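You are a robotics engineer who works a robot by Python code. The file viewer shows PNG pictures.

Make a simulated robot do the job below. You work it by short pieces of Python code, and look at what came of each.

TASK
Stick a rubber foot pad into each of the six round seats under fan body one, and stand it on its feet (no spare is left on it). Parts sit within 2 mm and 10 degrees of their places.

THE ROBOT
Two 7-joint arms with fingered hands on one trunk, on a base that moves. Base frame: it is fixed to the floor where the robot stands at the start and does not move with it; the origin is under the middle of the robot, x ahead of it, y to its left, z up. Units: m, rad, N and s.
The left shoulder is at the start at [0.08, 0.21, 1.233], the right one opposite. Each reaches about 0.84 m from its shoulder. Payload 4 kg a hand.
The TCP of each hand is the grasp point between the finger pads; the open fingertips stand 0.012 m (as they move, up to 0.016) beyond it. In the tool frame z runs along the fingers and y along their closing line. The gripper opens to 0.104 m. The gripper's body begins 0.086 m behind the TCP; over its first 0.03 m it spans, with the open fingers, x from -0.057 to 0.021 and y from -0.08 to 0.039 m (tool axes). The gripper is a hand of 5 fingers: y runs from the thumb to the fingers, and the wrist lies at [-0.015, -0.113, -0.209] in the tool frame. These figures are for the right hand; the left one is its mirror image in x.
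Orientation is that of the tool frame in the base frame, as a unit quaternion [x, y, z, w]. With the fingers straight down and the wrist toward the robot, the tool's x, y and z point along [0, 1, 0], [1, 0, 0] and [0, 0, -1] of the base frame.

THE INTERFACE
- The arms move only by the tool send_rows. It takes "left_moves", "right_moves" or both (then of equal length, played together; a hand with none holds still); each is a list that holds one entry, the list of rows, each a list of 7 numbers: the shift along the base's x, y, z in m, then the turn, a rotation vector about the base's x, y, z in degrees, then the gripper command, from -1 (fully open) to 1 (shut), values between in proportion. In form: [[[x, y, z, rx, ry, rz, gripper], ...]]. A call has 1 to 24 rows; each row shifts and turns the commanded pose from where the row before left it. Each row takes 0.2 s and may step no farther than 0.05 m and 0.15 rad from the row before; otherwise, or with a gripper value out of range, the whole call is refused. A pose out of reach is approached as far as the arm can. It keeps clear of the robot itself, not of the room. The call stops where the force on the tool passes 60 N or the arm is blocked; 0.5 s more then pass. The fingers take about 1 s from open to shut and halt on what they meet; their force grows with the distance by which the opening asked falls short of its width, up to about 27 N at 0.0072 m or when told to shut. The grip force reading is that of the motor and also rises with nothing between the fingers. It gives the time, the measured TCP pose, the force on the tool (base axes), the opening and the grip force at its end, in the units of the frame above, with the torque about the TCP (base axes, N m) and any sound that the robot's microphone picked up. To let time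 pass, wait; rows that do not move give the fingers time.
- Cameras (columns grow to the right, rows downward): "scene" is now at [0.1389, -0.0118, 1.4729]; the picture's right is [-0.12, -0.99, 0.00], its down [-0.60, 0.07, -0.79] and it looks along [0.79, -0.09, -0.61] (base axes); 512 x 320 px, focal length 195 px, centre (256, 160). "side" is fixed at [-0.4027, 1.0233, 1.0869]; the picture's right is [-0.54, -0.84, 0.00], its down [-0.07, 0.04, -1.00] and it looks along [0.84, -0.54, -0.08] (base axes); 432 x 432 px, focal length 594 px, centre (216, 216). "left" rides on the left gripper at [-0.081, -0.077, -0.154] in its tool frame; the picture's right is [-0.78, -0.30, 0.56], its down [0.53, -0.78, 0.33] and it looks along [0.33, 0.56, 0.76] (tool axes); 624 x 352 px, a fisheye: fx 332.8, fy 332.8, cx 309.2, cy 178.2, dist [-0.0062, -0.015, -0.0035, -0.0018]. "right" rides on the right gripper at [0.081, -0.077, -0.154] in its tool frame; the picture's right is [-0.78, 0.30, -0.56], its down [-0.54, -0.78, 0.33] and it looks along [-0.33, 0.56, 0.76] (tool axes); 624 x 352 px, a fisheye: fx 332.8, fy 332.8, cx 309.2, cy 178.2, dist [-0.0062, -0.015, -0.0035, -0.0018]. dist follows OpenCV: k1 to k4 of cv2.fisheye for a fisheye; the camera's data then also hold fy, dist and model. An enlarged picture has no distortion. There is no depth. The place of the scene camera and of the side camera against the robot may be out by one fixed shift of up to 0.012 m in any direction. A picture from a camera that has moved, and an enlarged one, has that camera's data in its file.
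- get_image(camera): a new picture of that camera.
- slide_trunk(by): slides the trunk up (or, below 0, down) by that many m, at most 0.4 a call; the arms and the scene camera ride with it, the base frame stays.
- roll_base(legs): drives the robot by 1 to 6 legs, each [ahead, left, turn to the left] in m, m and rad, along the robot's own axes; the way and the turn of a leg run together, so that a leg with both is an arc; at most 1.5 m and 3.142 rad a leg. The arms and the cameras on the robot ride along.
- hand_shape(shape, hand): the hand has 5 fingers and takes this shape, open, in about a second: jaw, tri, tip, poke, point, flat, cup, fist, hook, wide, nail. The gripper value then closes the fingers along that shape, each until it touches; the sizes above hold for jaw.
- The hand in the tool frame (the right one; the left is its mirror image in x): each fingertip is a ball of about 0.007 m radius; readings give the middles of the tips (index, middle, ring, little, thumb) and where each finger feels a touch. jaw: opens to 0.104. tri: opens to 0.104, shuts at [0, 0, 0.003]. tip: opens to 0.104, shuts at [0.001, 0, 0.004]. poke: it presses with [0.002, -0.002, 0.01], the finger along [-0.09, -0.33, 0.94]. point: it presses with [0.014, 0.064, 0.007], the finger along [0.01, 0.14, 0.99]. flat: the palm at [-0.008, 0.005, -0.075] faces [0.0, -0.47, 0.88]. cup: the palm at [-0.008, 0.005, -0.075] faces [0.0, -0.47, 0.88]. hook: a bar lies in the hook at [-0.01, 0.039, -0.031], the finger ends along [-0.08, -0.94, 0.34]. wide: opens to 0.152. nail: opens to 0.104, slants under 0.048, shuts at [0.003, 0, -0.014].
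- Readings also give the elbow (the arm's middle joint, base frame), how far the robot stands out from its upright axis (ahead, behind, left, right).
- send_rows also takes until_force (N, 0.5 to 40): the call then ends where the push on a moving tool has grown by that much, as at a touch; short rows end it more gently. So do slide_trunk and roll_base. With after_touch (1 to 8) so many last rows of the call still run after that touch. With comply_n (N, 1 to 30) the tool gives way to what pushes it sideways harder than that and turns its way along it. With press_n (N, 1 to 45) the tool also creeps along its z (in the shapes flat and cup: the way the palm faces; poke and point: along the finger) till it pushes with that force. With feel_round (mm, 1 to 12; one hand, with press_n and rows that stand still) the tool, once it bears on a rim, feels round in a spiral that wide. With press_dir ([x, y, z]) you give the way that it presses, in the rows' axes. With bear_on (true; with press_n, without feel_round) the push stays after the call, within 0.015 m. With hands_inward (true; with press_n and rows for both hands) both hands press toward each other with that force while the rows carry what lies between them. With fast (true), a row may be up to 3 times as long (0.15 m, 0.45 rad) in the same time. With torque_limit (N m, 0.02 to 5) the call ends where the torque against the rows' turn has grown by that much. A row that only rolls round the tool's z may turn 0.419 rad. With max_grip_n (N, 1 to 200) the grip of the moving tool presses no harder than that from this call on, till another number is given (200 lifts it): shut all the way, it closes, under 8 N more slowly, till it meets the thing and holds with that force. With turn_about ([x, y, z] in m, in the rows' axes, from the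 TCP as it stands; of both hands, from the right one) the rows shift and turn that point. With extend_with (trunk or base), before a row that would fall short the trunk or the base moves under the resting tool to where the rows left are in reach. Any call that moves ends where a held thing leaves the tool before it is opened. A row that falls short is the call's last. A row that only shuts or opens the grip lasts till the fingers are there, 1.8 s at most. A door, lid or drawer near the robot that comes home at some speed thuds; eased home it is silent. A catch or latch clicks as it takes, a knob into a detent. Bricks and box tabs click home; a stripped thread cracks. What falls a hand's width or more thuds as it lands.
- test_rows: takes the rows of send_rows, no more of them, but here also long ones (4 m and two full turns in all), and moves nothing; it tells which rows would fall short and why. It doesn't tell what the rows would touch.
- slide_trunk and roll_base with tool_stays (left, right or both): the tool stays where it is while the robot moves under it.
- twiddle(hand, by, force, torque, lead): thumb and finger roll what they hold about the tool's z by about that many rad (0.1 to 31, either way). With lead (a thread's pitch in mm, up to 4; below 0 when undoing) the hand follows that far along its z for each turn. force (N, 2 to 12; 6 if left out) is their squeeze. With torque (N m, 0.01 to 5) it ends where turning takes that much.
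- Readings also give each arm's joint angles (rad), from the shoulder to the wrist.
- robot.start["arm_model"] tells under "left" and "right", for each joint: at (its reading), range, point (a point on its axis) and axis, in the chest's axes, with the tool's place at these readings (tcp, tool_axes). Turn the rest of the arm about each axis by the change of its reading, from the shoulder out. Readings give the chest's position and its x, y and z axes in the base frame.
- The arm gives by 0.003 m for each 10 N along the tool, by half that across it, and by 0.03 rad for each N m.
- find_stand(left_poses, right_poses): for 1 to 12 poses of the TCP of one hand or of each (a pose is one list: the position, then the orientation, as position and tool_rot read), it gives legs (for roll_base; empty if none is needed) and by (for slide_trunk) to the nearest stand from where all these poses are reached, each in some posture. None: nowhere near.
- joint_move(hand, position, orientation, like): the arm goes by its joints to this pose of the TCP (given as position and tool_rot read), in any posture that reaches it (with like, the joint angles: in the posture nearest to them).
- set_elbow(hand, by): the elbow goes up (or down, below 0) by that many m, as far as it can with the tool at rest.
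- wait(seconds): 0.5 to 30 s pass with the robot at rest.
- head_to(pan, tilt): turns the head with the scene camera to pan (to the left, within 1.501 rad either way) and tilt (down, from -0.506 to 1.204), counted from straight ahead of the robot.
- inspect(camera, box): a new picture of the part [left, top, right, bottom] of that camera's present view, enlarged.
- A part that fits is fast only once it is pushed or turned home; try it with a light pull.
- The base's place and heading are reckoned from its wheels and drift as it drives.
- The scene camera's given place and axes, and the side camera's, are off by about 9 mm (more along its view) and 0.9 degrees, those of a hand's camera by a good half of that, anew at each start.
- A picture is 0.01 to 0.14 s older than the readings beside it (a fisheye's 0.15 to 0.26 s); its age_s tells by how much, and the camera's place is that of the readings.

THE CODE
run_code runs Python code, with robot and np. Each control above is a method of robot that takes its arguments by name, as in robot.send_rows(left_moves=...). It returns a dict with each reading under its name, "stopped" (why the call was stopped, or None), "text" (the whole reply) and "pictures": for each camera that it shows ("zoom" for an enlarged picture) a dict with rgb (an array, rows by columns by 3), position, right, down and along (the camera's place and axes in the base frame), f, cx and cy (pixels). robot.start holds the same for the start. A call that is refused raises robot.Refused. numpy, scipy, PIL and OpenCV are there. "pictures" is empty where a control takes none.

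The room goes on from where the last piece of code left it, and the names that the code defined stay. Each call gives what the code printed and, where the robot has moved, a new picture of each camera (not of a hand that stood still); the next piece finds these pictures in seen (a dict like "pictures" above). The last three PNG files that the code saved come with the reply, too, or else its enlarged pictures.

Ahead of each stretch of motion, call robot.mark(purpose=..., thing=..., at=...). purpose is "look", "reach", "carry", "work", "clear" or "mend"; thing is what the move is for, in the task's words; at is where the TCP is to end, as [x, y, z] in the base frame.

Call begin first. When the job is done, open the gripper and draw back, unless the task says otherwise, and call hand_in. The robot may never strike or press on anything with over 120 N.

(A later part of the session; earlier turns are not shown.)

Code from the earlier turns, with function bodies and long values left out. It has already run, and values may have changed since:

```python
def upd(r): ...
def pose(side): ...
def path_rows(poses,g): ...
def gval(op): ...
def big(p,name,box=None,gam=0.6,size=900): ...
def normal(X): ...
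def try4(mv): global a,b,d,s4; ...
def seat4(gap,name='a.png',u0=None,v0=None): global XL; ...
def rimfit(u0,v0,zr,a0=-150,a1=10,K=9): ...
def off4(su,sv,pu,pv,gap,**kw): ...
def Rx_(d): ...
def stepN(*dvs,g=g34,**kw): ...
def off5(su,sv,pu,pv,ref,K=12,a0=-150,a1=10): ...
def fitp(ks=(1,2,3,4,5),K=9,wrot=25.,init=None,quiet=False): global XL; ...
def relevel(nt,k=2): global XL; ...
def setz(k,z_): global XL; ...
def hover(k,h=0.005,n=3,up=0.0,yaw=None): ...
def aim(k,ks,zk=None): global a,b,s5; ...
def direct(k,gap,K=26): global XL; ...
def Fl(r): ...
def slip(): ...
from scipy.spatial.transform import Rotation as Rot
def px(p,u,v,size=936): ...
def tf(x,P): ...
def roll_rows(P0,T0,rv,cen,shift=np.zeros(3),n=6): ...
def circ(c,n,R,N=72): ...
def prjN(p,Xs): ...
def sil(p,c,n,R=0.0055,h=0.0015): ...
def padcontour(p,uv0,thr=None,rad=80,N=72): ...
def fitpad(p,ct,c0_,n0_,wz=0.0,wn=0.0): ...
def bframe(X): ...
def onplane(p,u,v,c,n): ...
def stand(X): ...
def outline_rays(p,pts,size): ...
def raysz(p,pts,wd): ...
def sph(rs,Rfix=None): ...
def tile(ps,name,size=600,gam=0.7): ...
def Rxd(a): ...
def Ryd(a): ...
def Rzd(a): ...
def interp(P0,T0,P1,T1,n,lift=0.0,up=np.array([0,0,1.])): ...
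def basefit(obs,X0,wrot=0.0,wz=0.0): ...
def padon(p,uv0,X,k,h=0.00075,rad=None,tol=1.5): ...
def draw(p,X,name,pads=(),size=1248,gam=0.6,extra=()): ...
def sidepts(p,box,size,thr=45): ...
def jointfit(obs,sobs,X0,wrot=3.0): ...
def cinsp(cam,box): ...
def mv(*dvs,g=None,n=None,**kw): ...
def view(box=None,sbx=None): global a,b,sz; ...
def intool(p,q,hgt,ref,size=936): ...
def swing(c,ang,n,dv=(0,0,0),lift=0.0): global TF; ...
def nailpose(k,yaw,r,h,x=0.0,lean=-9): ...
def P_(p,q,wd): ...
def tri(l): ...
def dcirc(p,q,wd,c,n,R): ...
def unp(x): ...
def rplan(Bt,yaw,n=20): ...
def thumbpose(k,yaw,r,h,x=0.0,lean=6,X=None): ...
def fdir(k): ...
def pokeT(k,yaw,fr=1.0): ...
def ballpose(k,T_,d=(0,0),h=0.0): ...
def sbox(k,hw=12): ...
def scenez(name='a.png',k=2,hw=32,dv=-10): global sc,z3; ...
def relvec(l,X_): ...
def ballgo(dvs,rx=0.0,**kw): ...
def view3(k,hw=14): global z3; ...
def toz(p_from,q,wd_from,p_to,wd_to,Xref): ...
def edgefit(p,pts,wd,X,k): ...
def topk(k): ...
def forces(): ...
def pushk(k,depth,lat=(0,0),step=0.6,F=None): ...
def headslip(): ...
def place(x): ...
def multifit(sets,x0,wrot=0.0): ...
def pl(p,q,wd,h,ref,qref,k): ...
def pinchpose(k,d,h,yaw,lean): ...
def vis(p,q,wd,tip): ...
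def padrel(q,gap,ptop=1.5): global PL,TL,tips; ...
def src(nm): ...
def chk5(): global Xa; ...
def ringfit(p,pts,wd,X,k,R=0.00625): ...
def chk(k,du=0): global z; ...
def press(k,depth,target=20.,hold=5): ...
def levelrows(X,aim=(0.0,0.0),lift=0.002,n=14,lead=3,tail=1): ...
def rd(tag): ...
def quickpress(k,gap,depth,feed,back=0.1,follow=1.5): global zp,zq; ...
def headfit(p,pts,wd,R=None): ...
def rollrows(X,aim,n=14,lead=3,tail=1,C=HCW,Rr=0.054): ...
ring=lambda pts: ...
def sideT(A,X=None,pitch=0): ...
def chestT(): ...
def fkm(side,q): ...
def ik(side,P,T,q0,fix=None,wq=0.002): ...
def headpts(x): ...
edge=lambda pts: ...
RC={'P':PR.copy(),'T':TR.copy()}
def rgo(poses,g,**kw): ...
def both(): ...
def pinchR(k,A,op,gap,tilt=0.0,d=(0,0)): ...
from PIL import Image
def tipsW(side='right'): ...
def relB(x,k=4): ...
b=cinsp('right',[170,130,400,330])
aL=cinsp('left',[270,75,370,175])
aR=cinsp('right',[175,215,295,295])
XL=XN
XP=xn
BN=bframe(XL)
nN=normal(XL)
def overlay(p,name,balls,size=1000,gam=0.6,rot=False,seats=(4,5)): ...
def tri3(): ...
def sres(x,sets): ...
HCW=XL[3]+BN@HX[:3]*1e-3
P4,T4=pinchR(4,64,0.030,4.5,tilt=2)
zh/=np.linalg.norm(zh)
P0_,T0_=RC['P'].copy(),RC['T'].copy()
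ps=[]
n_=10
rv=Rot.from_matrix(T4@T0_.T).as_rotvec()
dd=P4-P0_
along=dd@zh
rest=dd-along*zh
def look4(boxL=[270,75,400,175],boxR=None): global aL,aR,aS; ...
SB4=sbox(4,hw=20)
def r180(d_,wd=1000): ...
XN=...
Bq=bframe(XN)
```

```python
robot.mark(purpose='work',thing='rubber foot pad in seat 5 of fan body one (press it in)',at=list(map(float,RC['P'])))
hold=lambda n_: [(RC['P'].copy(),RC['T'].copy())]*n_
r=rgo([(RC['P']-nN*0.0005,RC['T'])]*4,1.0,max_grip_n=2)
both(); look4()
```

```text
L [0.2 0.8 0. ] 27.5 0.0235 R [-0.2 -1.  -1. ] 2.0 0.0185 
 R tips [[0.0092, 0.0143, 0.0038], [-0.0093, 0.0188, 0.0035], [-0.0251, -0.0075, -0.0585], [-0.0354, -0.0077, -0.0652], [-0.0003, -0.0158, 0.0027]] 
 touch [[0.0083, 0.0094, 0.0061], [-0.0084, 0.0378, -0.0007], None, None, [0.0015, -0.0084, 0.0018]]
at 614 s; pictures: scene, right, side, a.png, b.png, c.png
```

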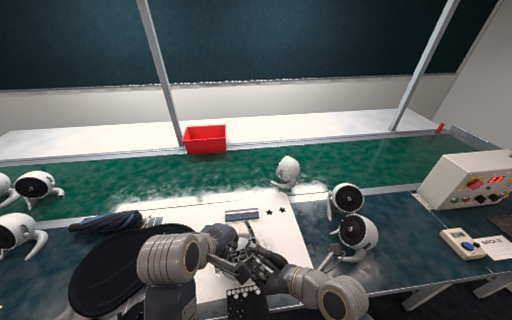

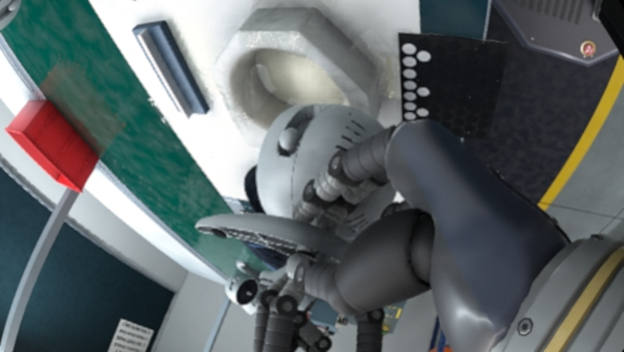

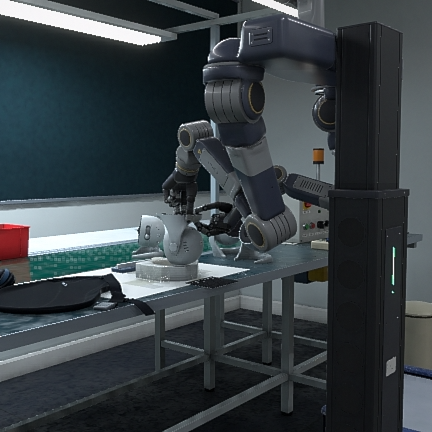

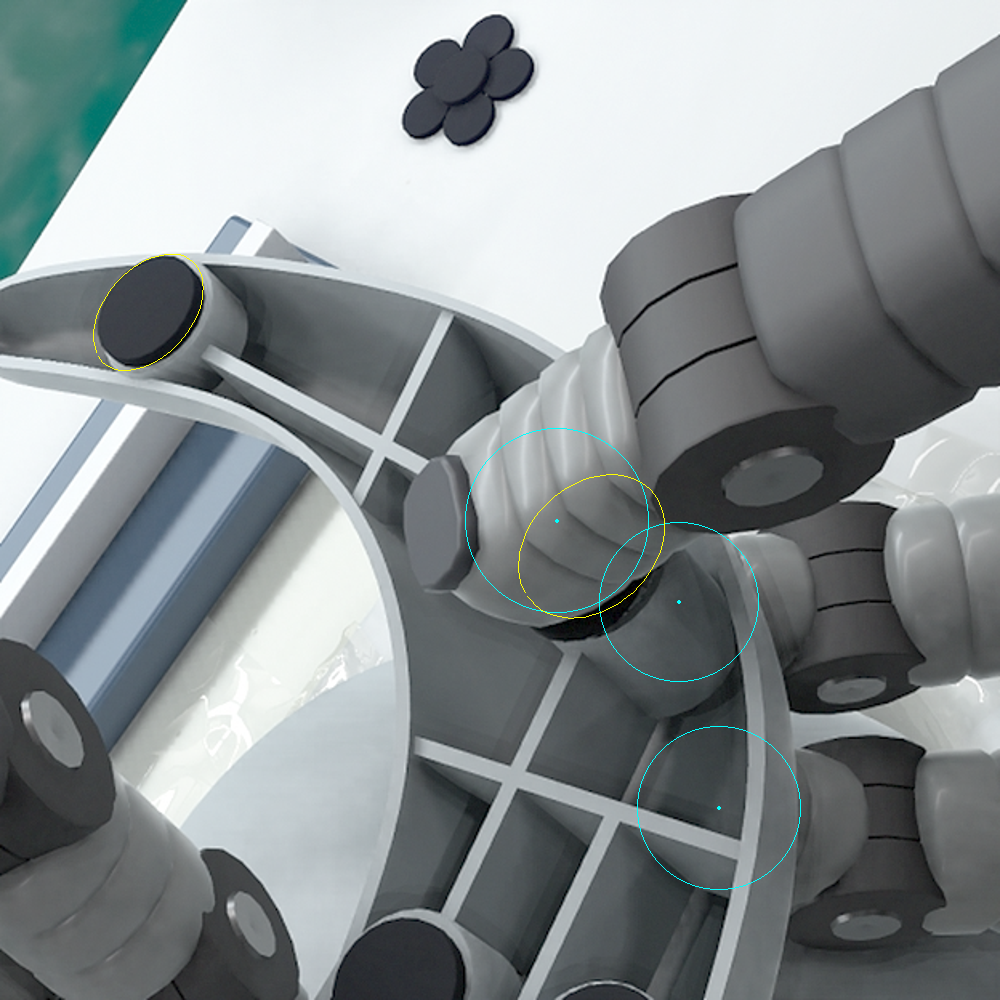

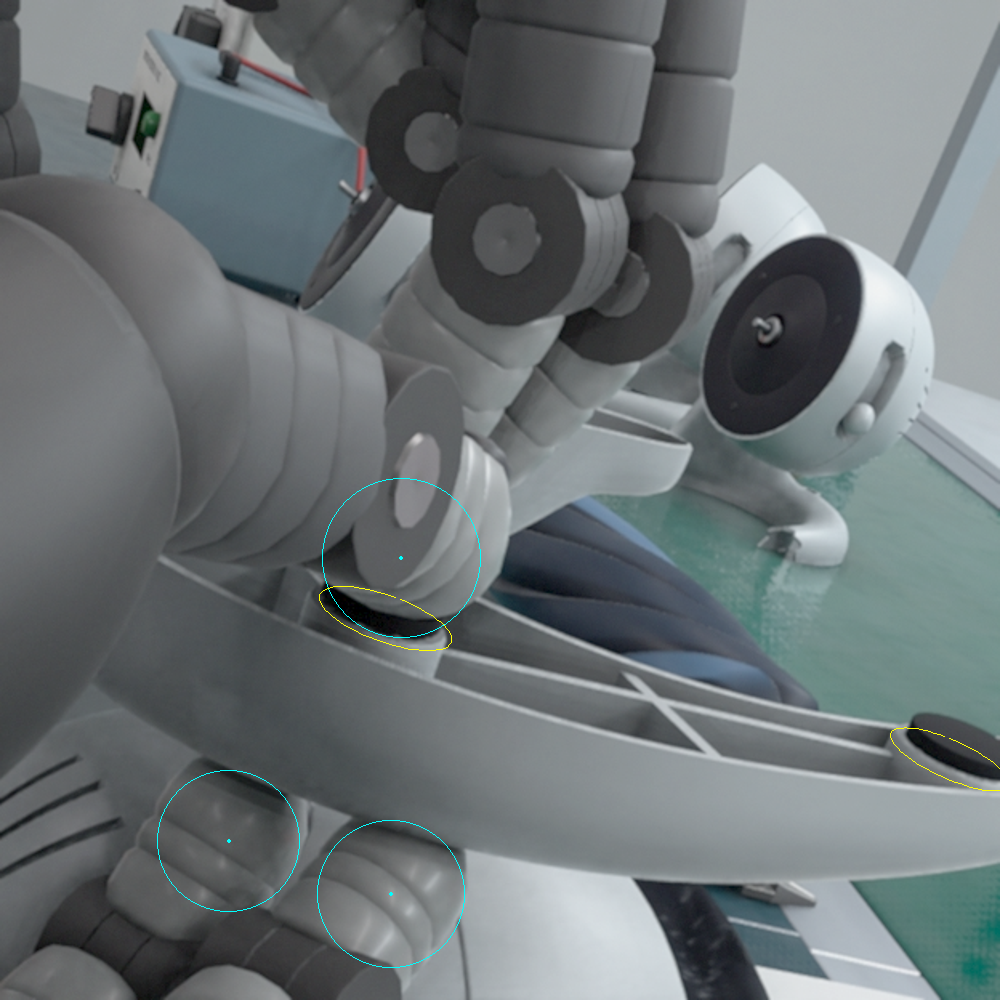

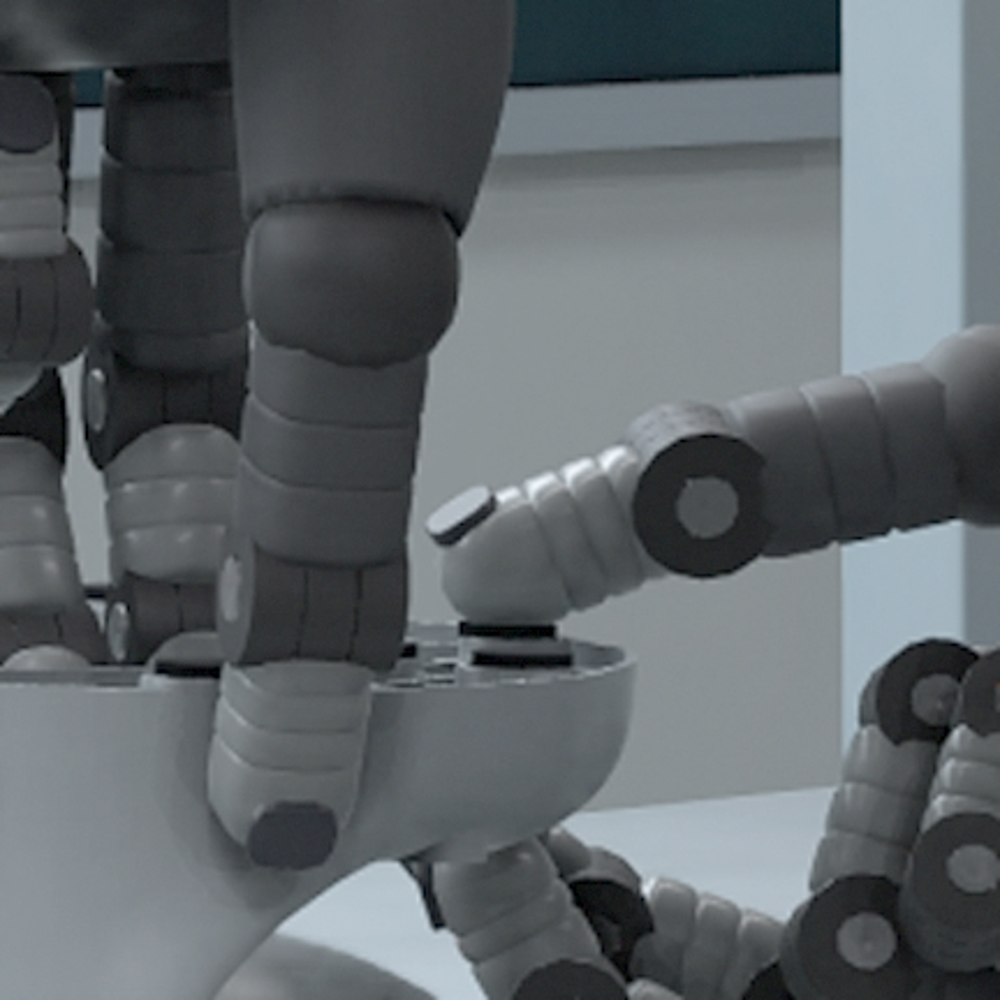

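```python
for f_ in (5,9):
    r=rgo(hold(2),1.0,max_grip_n=f_); both()
look4()
```

```text
L [0.3 0.6 0.1] 26.9 0.0234 R [-0.5 -0.6 -0.5] 5.2 0.0176 
 R tips [[0.0092, 0.0143, 0.0038], [-0.0081, 0.0181, 0.0045], [-0.0258, -0.0057, -0.063], [-0.037, -0.0056, -0.0683], [0.0015, -0.0155, 0.0035]] 
 touch [[0.0082, 0.0099, 0.0058], [-0.0092, 0.0135, 0.0047], None, None, [0.0009, -0.0085, 0.0025]]
L [0.3 0.8 0.1] 27.1 0.0233 R [-0.1 -0.7 -0. ] 9.6 0.0176 
 R tips [[0.0092, 0.0143, 0.0038], [-0.0082, 0.0189, 0.0028], [-0.0246, -0.004, -0.0654], [-0.0375, -0.0062, -0.0697], [0.0015, -0.0155, 0.0035]] 
 touch [[0.0083, 0.0098, 0.0051], [-0.0093, 0.0128, 0.0039], None, None, [-0.0001, -0.0095, 0.0027]]
at 617 s; pictures: scene, side, a.png, b.png, c.png
```

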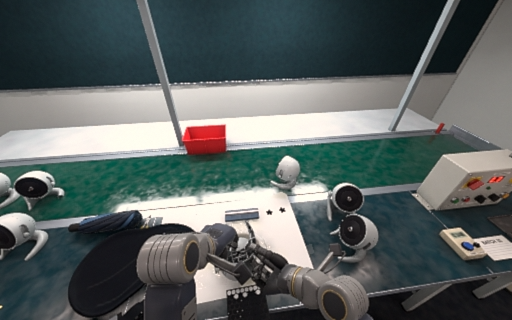

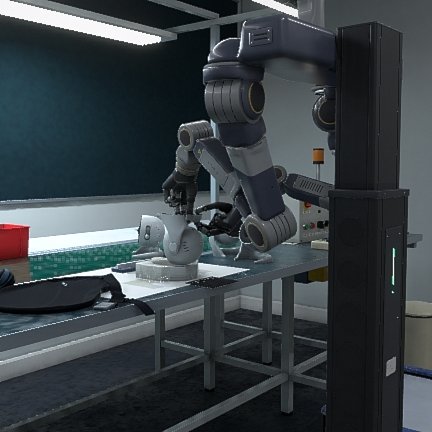

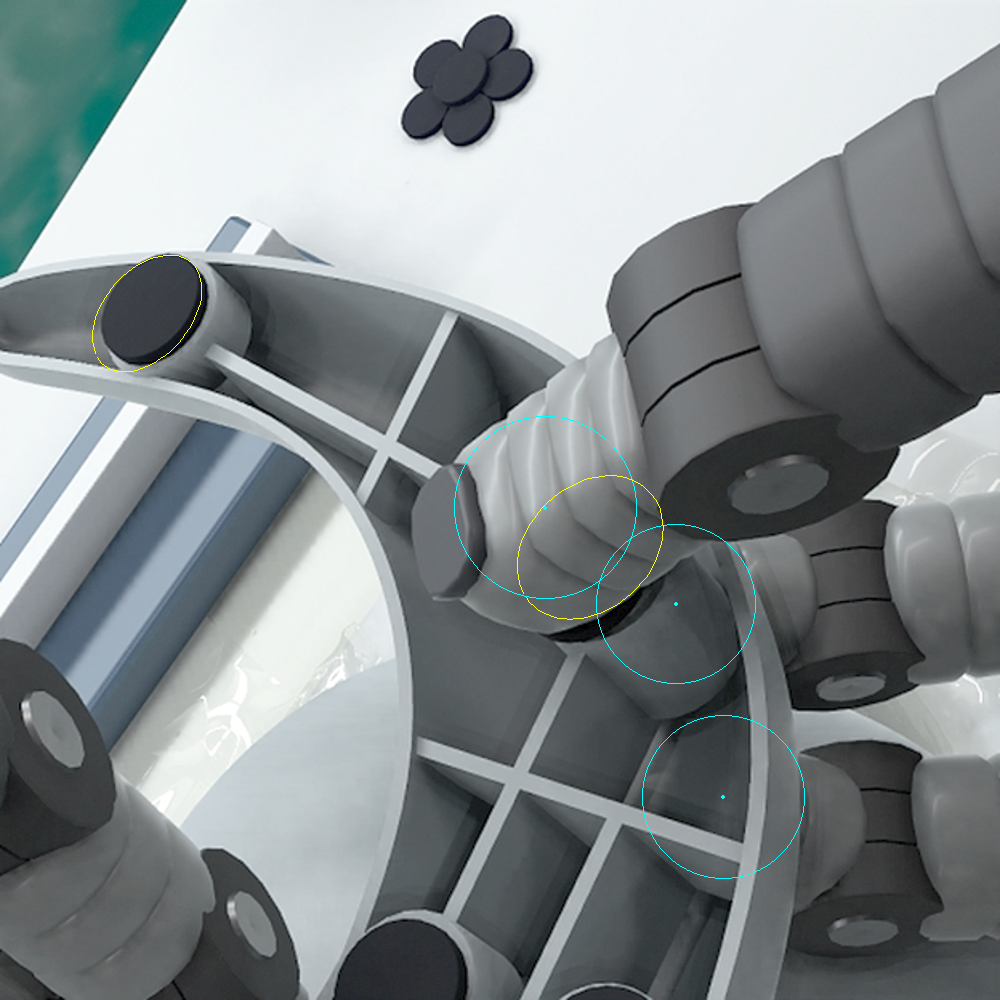

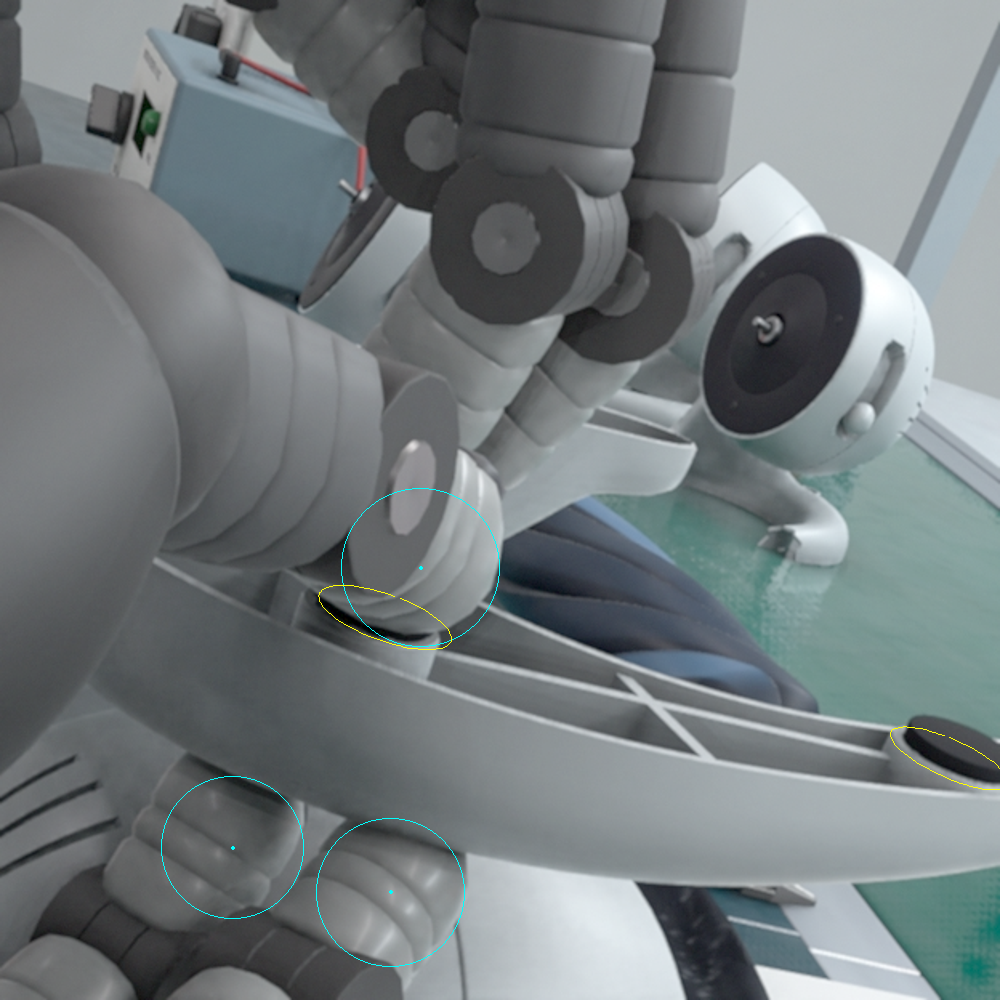

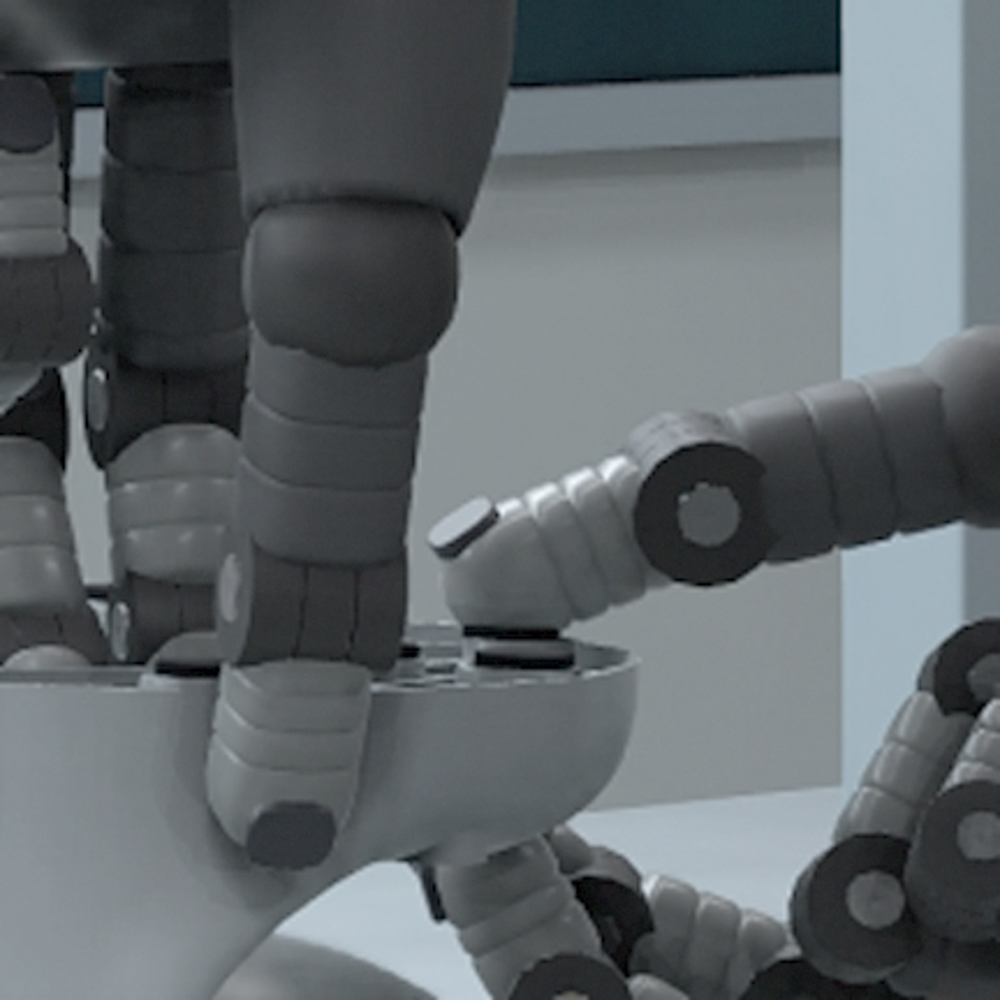

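```python
for f_ in (14,20,27):
    r=rgo(hold(1),1.0,max_grip_n=f_); both()
upd(robot.wait(seconds=1.5)); both()
look4()
```

```text
L [-0.   0.1 -0.2] 27.0 0.0233 R [-0.6 -0.9 -0. ] 14.3 0.0158 
 R tips [[0.0096, 0.0136, 0.0038], [-0.0091, 0.0178, 0.0042], [-0.0246, -0.004, -0.0654], [-0.0375, -0.0062, -0.0697], [0.0008, -0.0137, 0.0024]] 
 touch [[0.008, 0.0103, 0.0061], [-0.0091, 0.0134, 0.0032], None, None, [0.0008, -0.009, 0.0024]]
L [-0.2  1.  -0.1] 27.2 0.0233 R [-0.2 -1.1 -0. ] 19.7 0.0155 
 R tips [[0.0087, 0.0143, 0.0047], [-0.0092, 0.0165, 0.0032], [-0.0246, -0.004, -0.0654], [-0.0375, -0.0062, -0.0697], [-0.0003, -0.0133, 0.0028]] 
 touch [[0.0082, 0.0095, 0.005], [-0.01, 0.0124, 0.0038], None, None, [-0.0003, -0.0088, 0.0023]]
L [ 0.5  1.1 -0.1] 26.7 0.0233 R [-0.1 -0.6 -0.1] 27.2 0.0136 
 R tips [[0.011, 0.0134, 0.0035], [-0.0084, 0.0167, 0.0029], [-0.0246, -0.004, -0.0654], [-0.0375, -0.0062, -0.0697], [0.0008, -0.0124, 0.0026]] 
 touch [[0.0105, 0.0103, 0.0055], [-0.0076, 0.013, 0.0041], None, None, [0.0009, -0.0096, 0.0031]]
L [0.4 0.4 0.2] 26.7 0.0233 R [-0.6 -0.4  0.1] 27.2 0.0135 
 R tips [[0.0108, 0.0139, 0.0042], [-0.0084, 0.0167, 0.0029], [-0.0246, -0.004, -0.0654], [-0.0375, -0.0062, -0.0697], [0.0008, -0.0124, 0.0026]] 
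 touch [[0.0082, 0.01, 0.0046], [-0.0081, 0.013, 0.0037], None, None, [0.0007, -0.0094, 0.0032]]
at 621 s; pictures: scene, right, side, a.png, b.png, c.png
```

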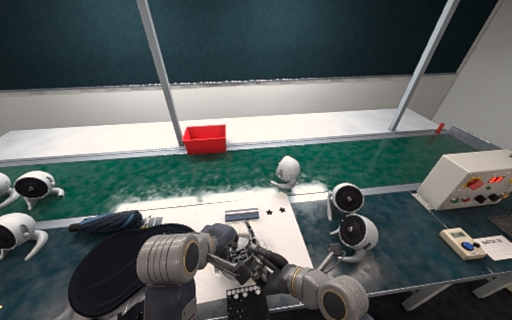

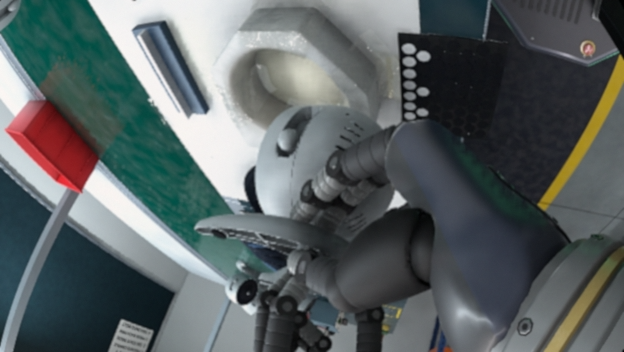

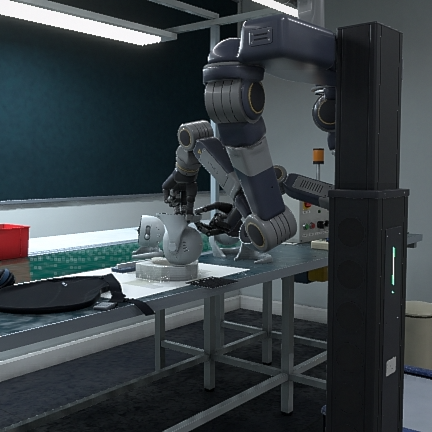

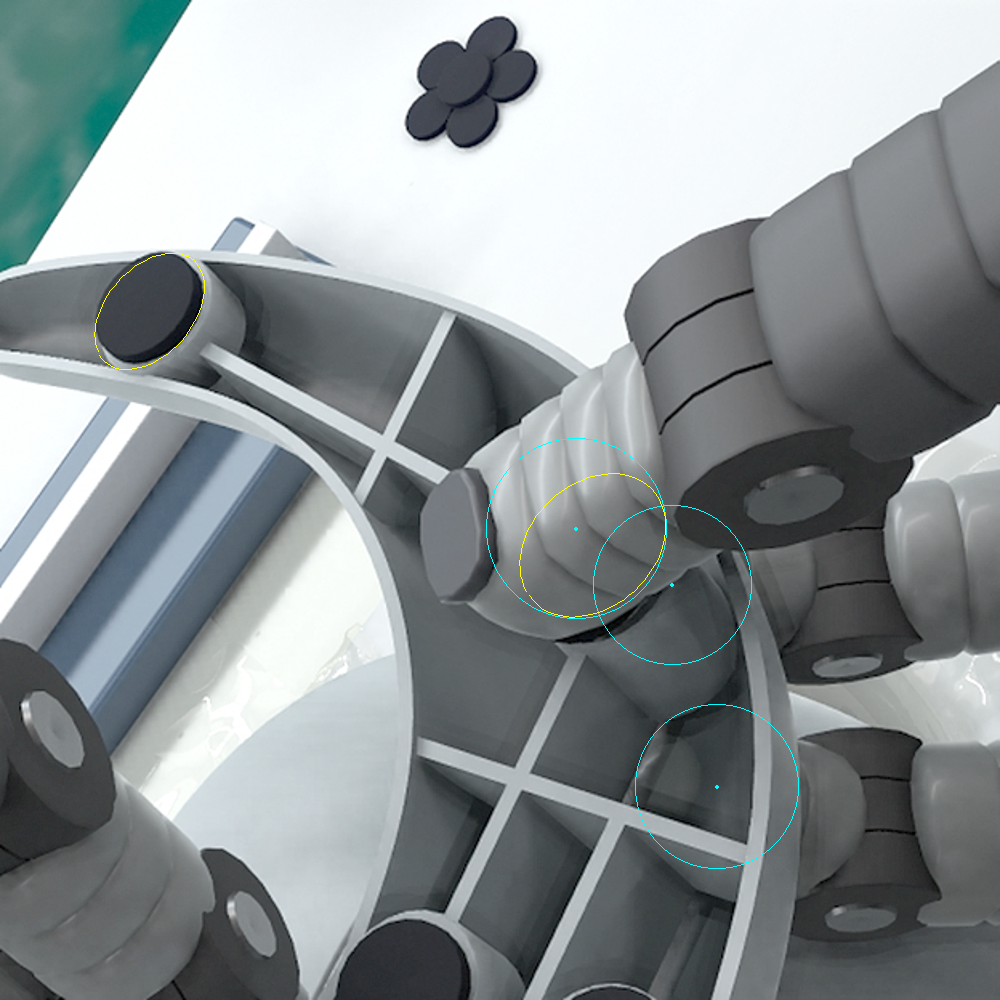

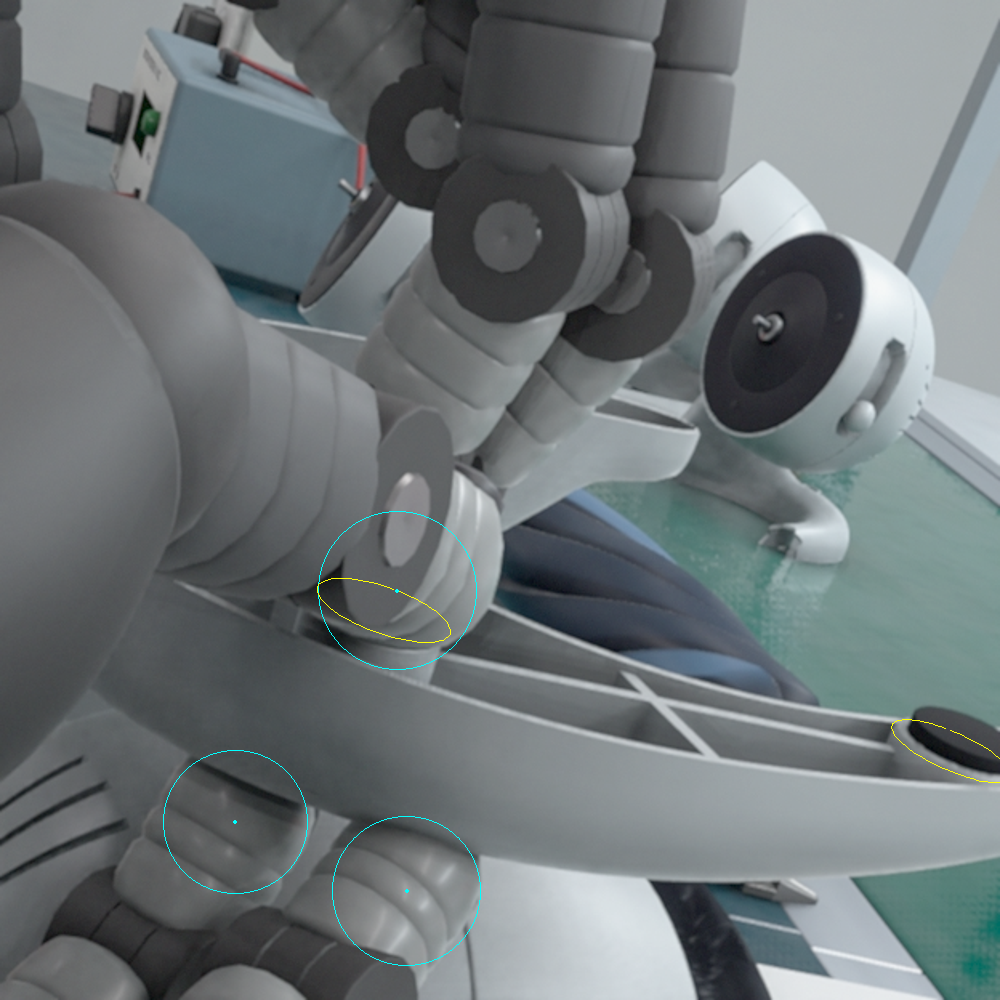

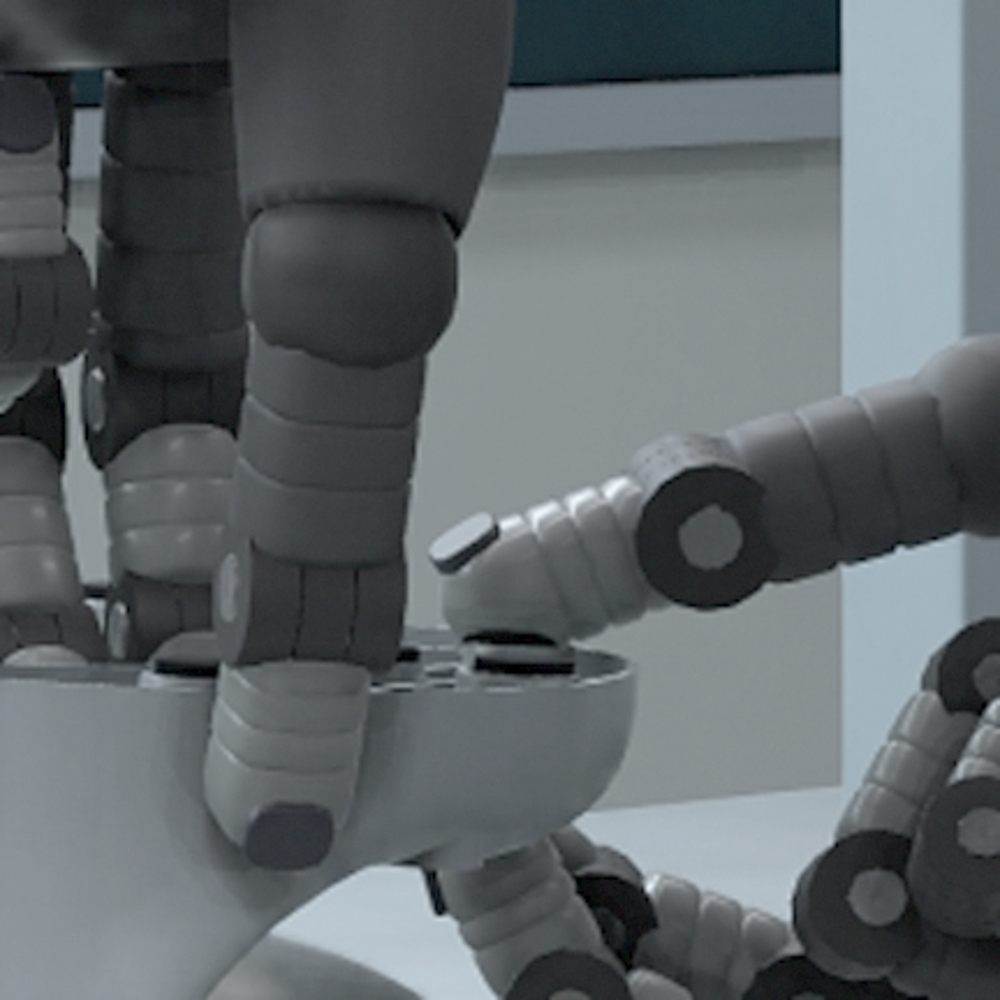

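```python
kR=cinsp('right',[230,90,400,250]); overlay(kR,'a.png',[(t,'cyan') for t in tri3()],size=1000,rot=True)
XN,xn=multifit([(aL,1000,{7:(521,777),10:(617,814),8:(384,448),5:(163,316)},0.3,False),(aR,1000,r180({8:(660,704),(5,0.7,-0.2,1.5):(962,733)}),0.4,False)],XP,wrot=1.0)
print(np.round((XN-XL)[:6]@BN*1e3,1))
```

```text
seat3 [987.9 -95.1 961.1] yaw,pitch(front down +),roll(right down +) [31.8 -1.9  0.9] shifts [] rms 1.43 max 3.6
[[ 1.5 -0.1 -2. ]
 [ 1.2  1.1 -3. ]
 [ 0.5  1.1 -2.5]
 [ 0.5  1.4 -2.9]
 [-0.2  1.1 -1.9]
 [-0.5 -0.  -0.4]]
at 621 s; pictures: a.png
```

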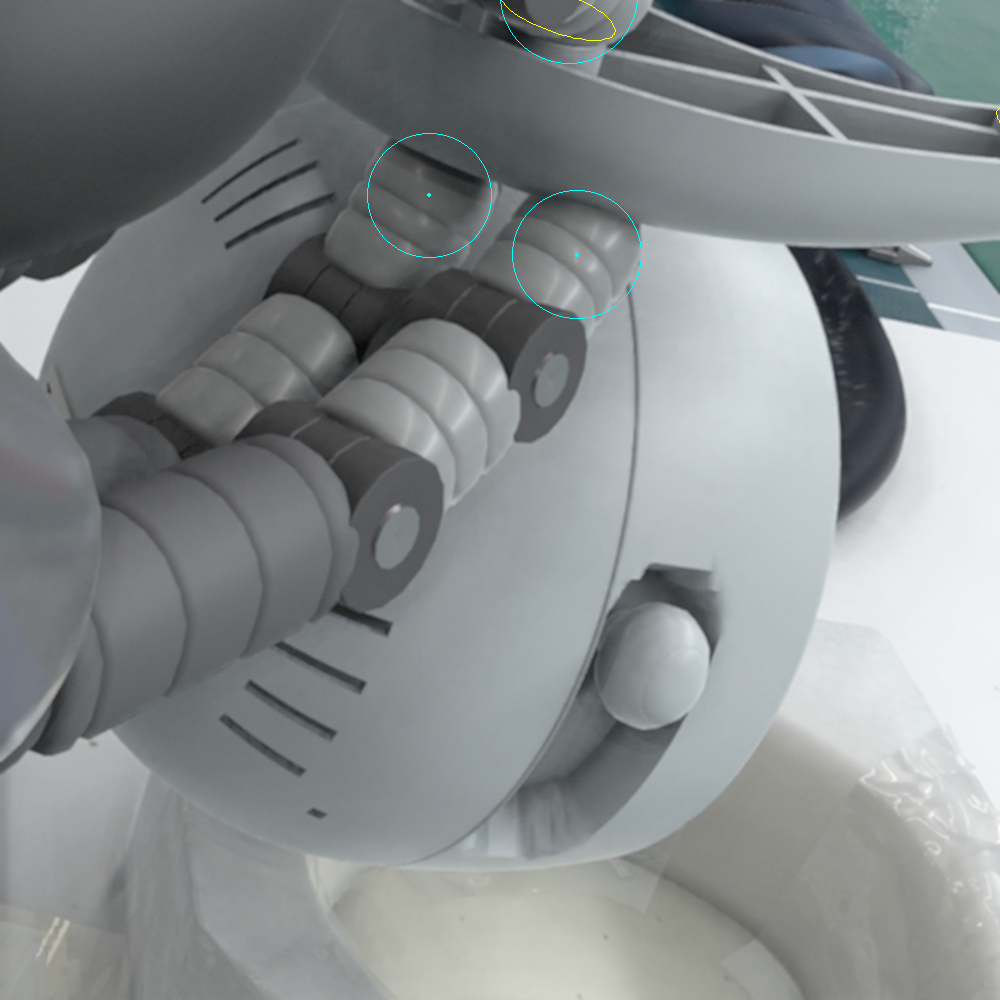

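```python
KN,e_=tri([(b,(1099-630,1099-862),1100),(kR,(999-652,999-665),1000)]); print('knob',relB(KN,3),e_,'rel 5',relB(KN,5))
print('dist from head centre',np.linalg.norm(KN-HCW)*1e3, 'radius',57*np.linalg.norm(KN-kR['position'])/(kR['f']*1000/kR['rgb'].shape[1])*1e3)
# band near pad 5
for nm,q in [('in',(0,363)),('in',(100,378)),('in',(200,402)),('in',(300,445)),('out',(0,268)),('out',(100,252)),('out',(200,252)),('out',(300,262)),('out',(400,285))]:
    print(nm,np.round((onplane(aL,*P_(aL,q,1000),XN[5]-nN*0.0015,nN)-XN[5])@BN*1e3,1))
print(relB(pose('right')[0]), RC['P']-pose('right')[0])
```

```text
knob [ 55.9 -49.8 -80.9] [np.float64(0.5), np.float64(0.5)] rel 5 [-21.5   0.2 -80.3]
dist from head centre 48.68917716123478 radius 7.495776651459825
in [18.7  7.2 -1.5]
in [ 4.6  6.7 -1.5]
in [-9.1  7.2 -1.5]
in [-22.8   9.4  -1.5]
out [25.4 -2.9 -1.5]
out [12.8 -6.2 -1.5]
out [-0.1 -7.7 -1.5]
out [-12.7  -8.1  -1.5]
out [-25.1  -7.2  -1.5]
[ -1.8  -0.6 -10.4] [-0.0002  0.0008 -0.0003]
at 621 s; pictures: none, as the robot has not moved
```

```python
XL=XN; XP=xn; BN=bframe(XL); nN=normal(XL)
P5,T5=pinchR(5,118,0.025,5.5,tilt=0)
def hz(T_): z_=T_[:,2]-nN*(T_[:,2]@nN); return z_/np.linalg.norm(z_)
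P0_,T0_=RC['P'].copy(),RC['T'].copy()
B0,B1,B2,B3=P0_,P0_-0.035*hz(T0_),P5-0.035*hz(T5),P5
rv=Rot.from_matrix(T5@T0_.T).as_rotvec(); n_=15; ps=[(P0_-0.0007*hz(T0_),T0_)]
for i in range(1,n_+1):
    s=0.5-0.5*np.cos(np.pi*i/n_); s=0.5*s+0.5*i/n_
    fr=np.clip((s-0.12)/0.8,0,1); fr=fr*fr*(3-2*fr)*0.5+fr*0.5
    ps.append(((1-s)**3*B0+3*(1-s)**2*s*B1+3*(1-s)*s*s*B2+s**3*B3,Rot.from_rotvec(rv*fr).as_matrix()@T0_))
rows=path_rows([(P0_,T0_)]+ps,gval(0.025))
print(np.round([np.linalg.norm(x[3:6]) for x in rows],1)); print([relB(p_,4) for p_,_ in ps])
print(robot.test_rows(right_moves=[rows])['text'][:400])
```

```text
[0.  0.  0.  1.  3.3 4.7 5.9 6.8 7.2 7.  6.3 5.1 3.8 2.5 0.3 0. ]
[array([-2.1, -1.2, -8.9]), array([-4.4, -3. , -8.9]), array([-6.7, -6. , -8.8]), array([-7.6, -9.7, -8.7]), array([ -6.3, -14. ,  -8.6]), array([ -2.5, -18.6,  -8.4]), array([  3.8, -23.2,  -8.1]), array([ 12.1, -27.2,  -7.8]), array([ 21.5, -30.3,  -7.5]), array([ 31.2, -32.1,  -7.3]), array([ 40.1, -32.2,  -7. ]), array([ 47.4, -30.9,  -6.8]), array([ 52.9, -28.2,  -6.7]), array([ 56.4, -24.6,  -6.6]), array([ 58.2, -20.6,  -6.5]), array([ 58.8, -16.8,  -6.5])]
every row is in reach
right fingertips at the last pose, as now bent (base frame): [[1.069, 0.219, 0.944], [1.055, 0.211, 0.94], [1.072, 0.142, 0.959], [1.064, 0.132, 0.96], [1.063, 0.213, 0.97]]
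at 621 s; pictures: scene, side
```

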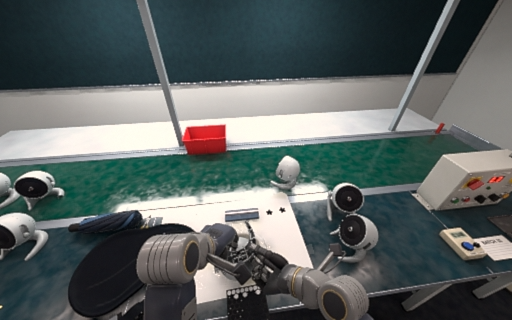

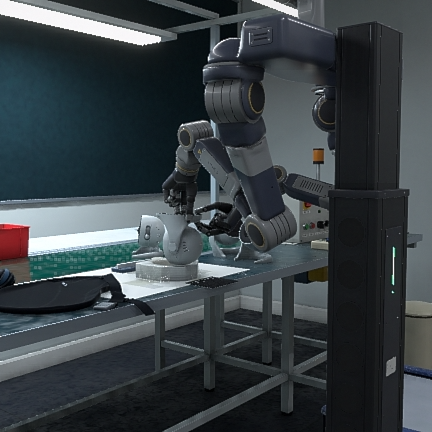

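```python
robot.mark(purpose='clear',thing='rubber foot pad in seat 5 of fan body one',at=list(map(float,RC['P'])))
for f_ in (12,4,1.5): rgo(hold(1),1.0,max_grip_n=f_)
both()
robot.mark(purpose='reach',thing='rubber foot pad in seat 6 of fan body one (to press it)',at=list(map(float,P5)))
r=rgo(ps,gval(0.025),until_force=2.5)
upd(robot.wait(seconds=0.5)); both()
print([relB(t,5) for t in tri3()], np.round((pose('right')[0]-RC['P'])@BN*1e3,1))
SB5=sbox(5,hw=22)
def look5():
    global aL,aR,aS
    aL=cinsp('left',[255,55,385,175]); overlay(aL,'a.png',[(t,'cyan') for t in tri3()],size=1000)
    aR=cinsp('right',[240,200,380,330]); overlay(aR,'b.png',[(t,'cyan') for t in tri3()],size=1000,rot=True)
    aS=cinsp('side',SB5); big(aS,'c.png',size=1000)
look5()
```

```text
L [ 0.9  1.5 -0.2] 27.3 0.0233 R [-0.4 -2.  -0.1] 1.6 0.0145 
 R tips [[0.0088, 0.0145, 0.0045], [-0.0079, 0.018, 0.0044], [-0.0258, -0.006, -0.0614], [-0.036, -0.0071, -0.0669], [0.0008, -0.0161, 0.0028]] 
 touch [[0.0079, 0.0101, 0.0056], [-0.009, 0.0121, 0.0049], None, None, [0.0005, -0.0095, 0.0031]]
L [-0.2  0.  -0. ] 27.1 0.0234 R [-0.   0.1  0.2] 0.1 0.0233 
 R tips [[0.0079, 0.0204, 0.0039], [-0.0075, 0.0197, 0.0037], [-0.0248, -0.0069, -0.056], [-0.0362, -0.0079, -0.0625], [-0.0001, -0.02, 0.0032]] 
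 touch None
[array([  9.7,  -0.1, -25.6]), array([ -5.7,   0.7, -24.8]), array([ 1.9, -0.4, 14.8])] [ 1.2 -0.3  0.8]
at 629 s; pictures: scene, right, side, a.png, b.png, c.png
```

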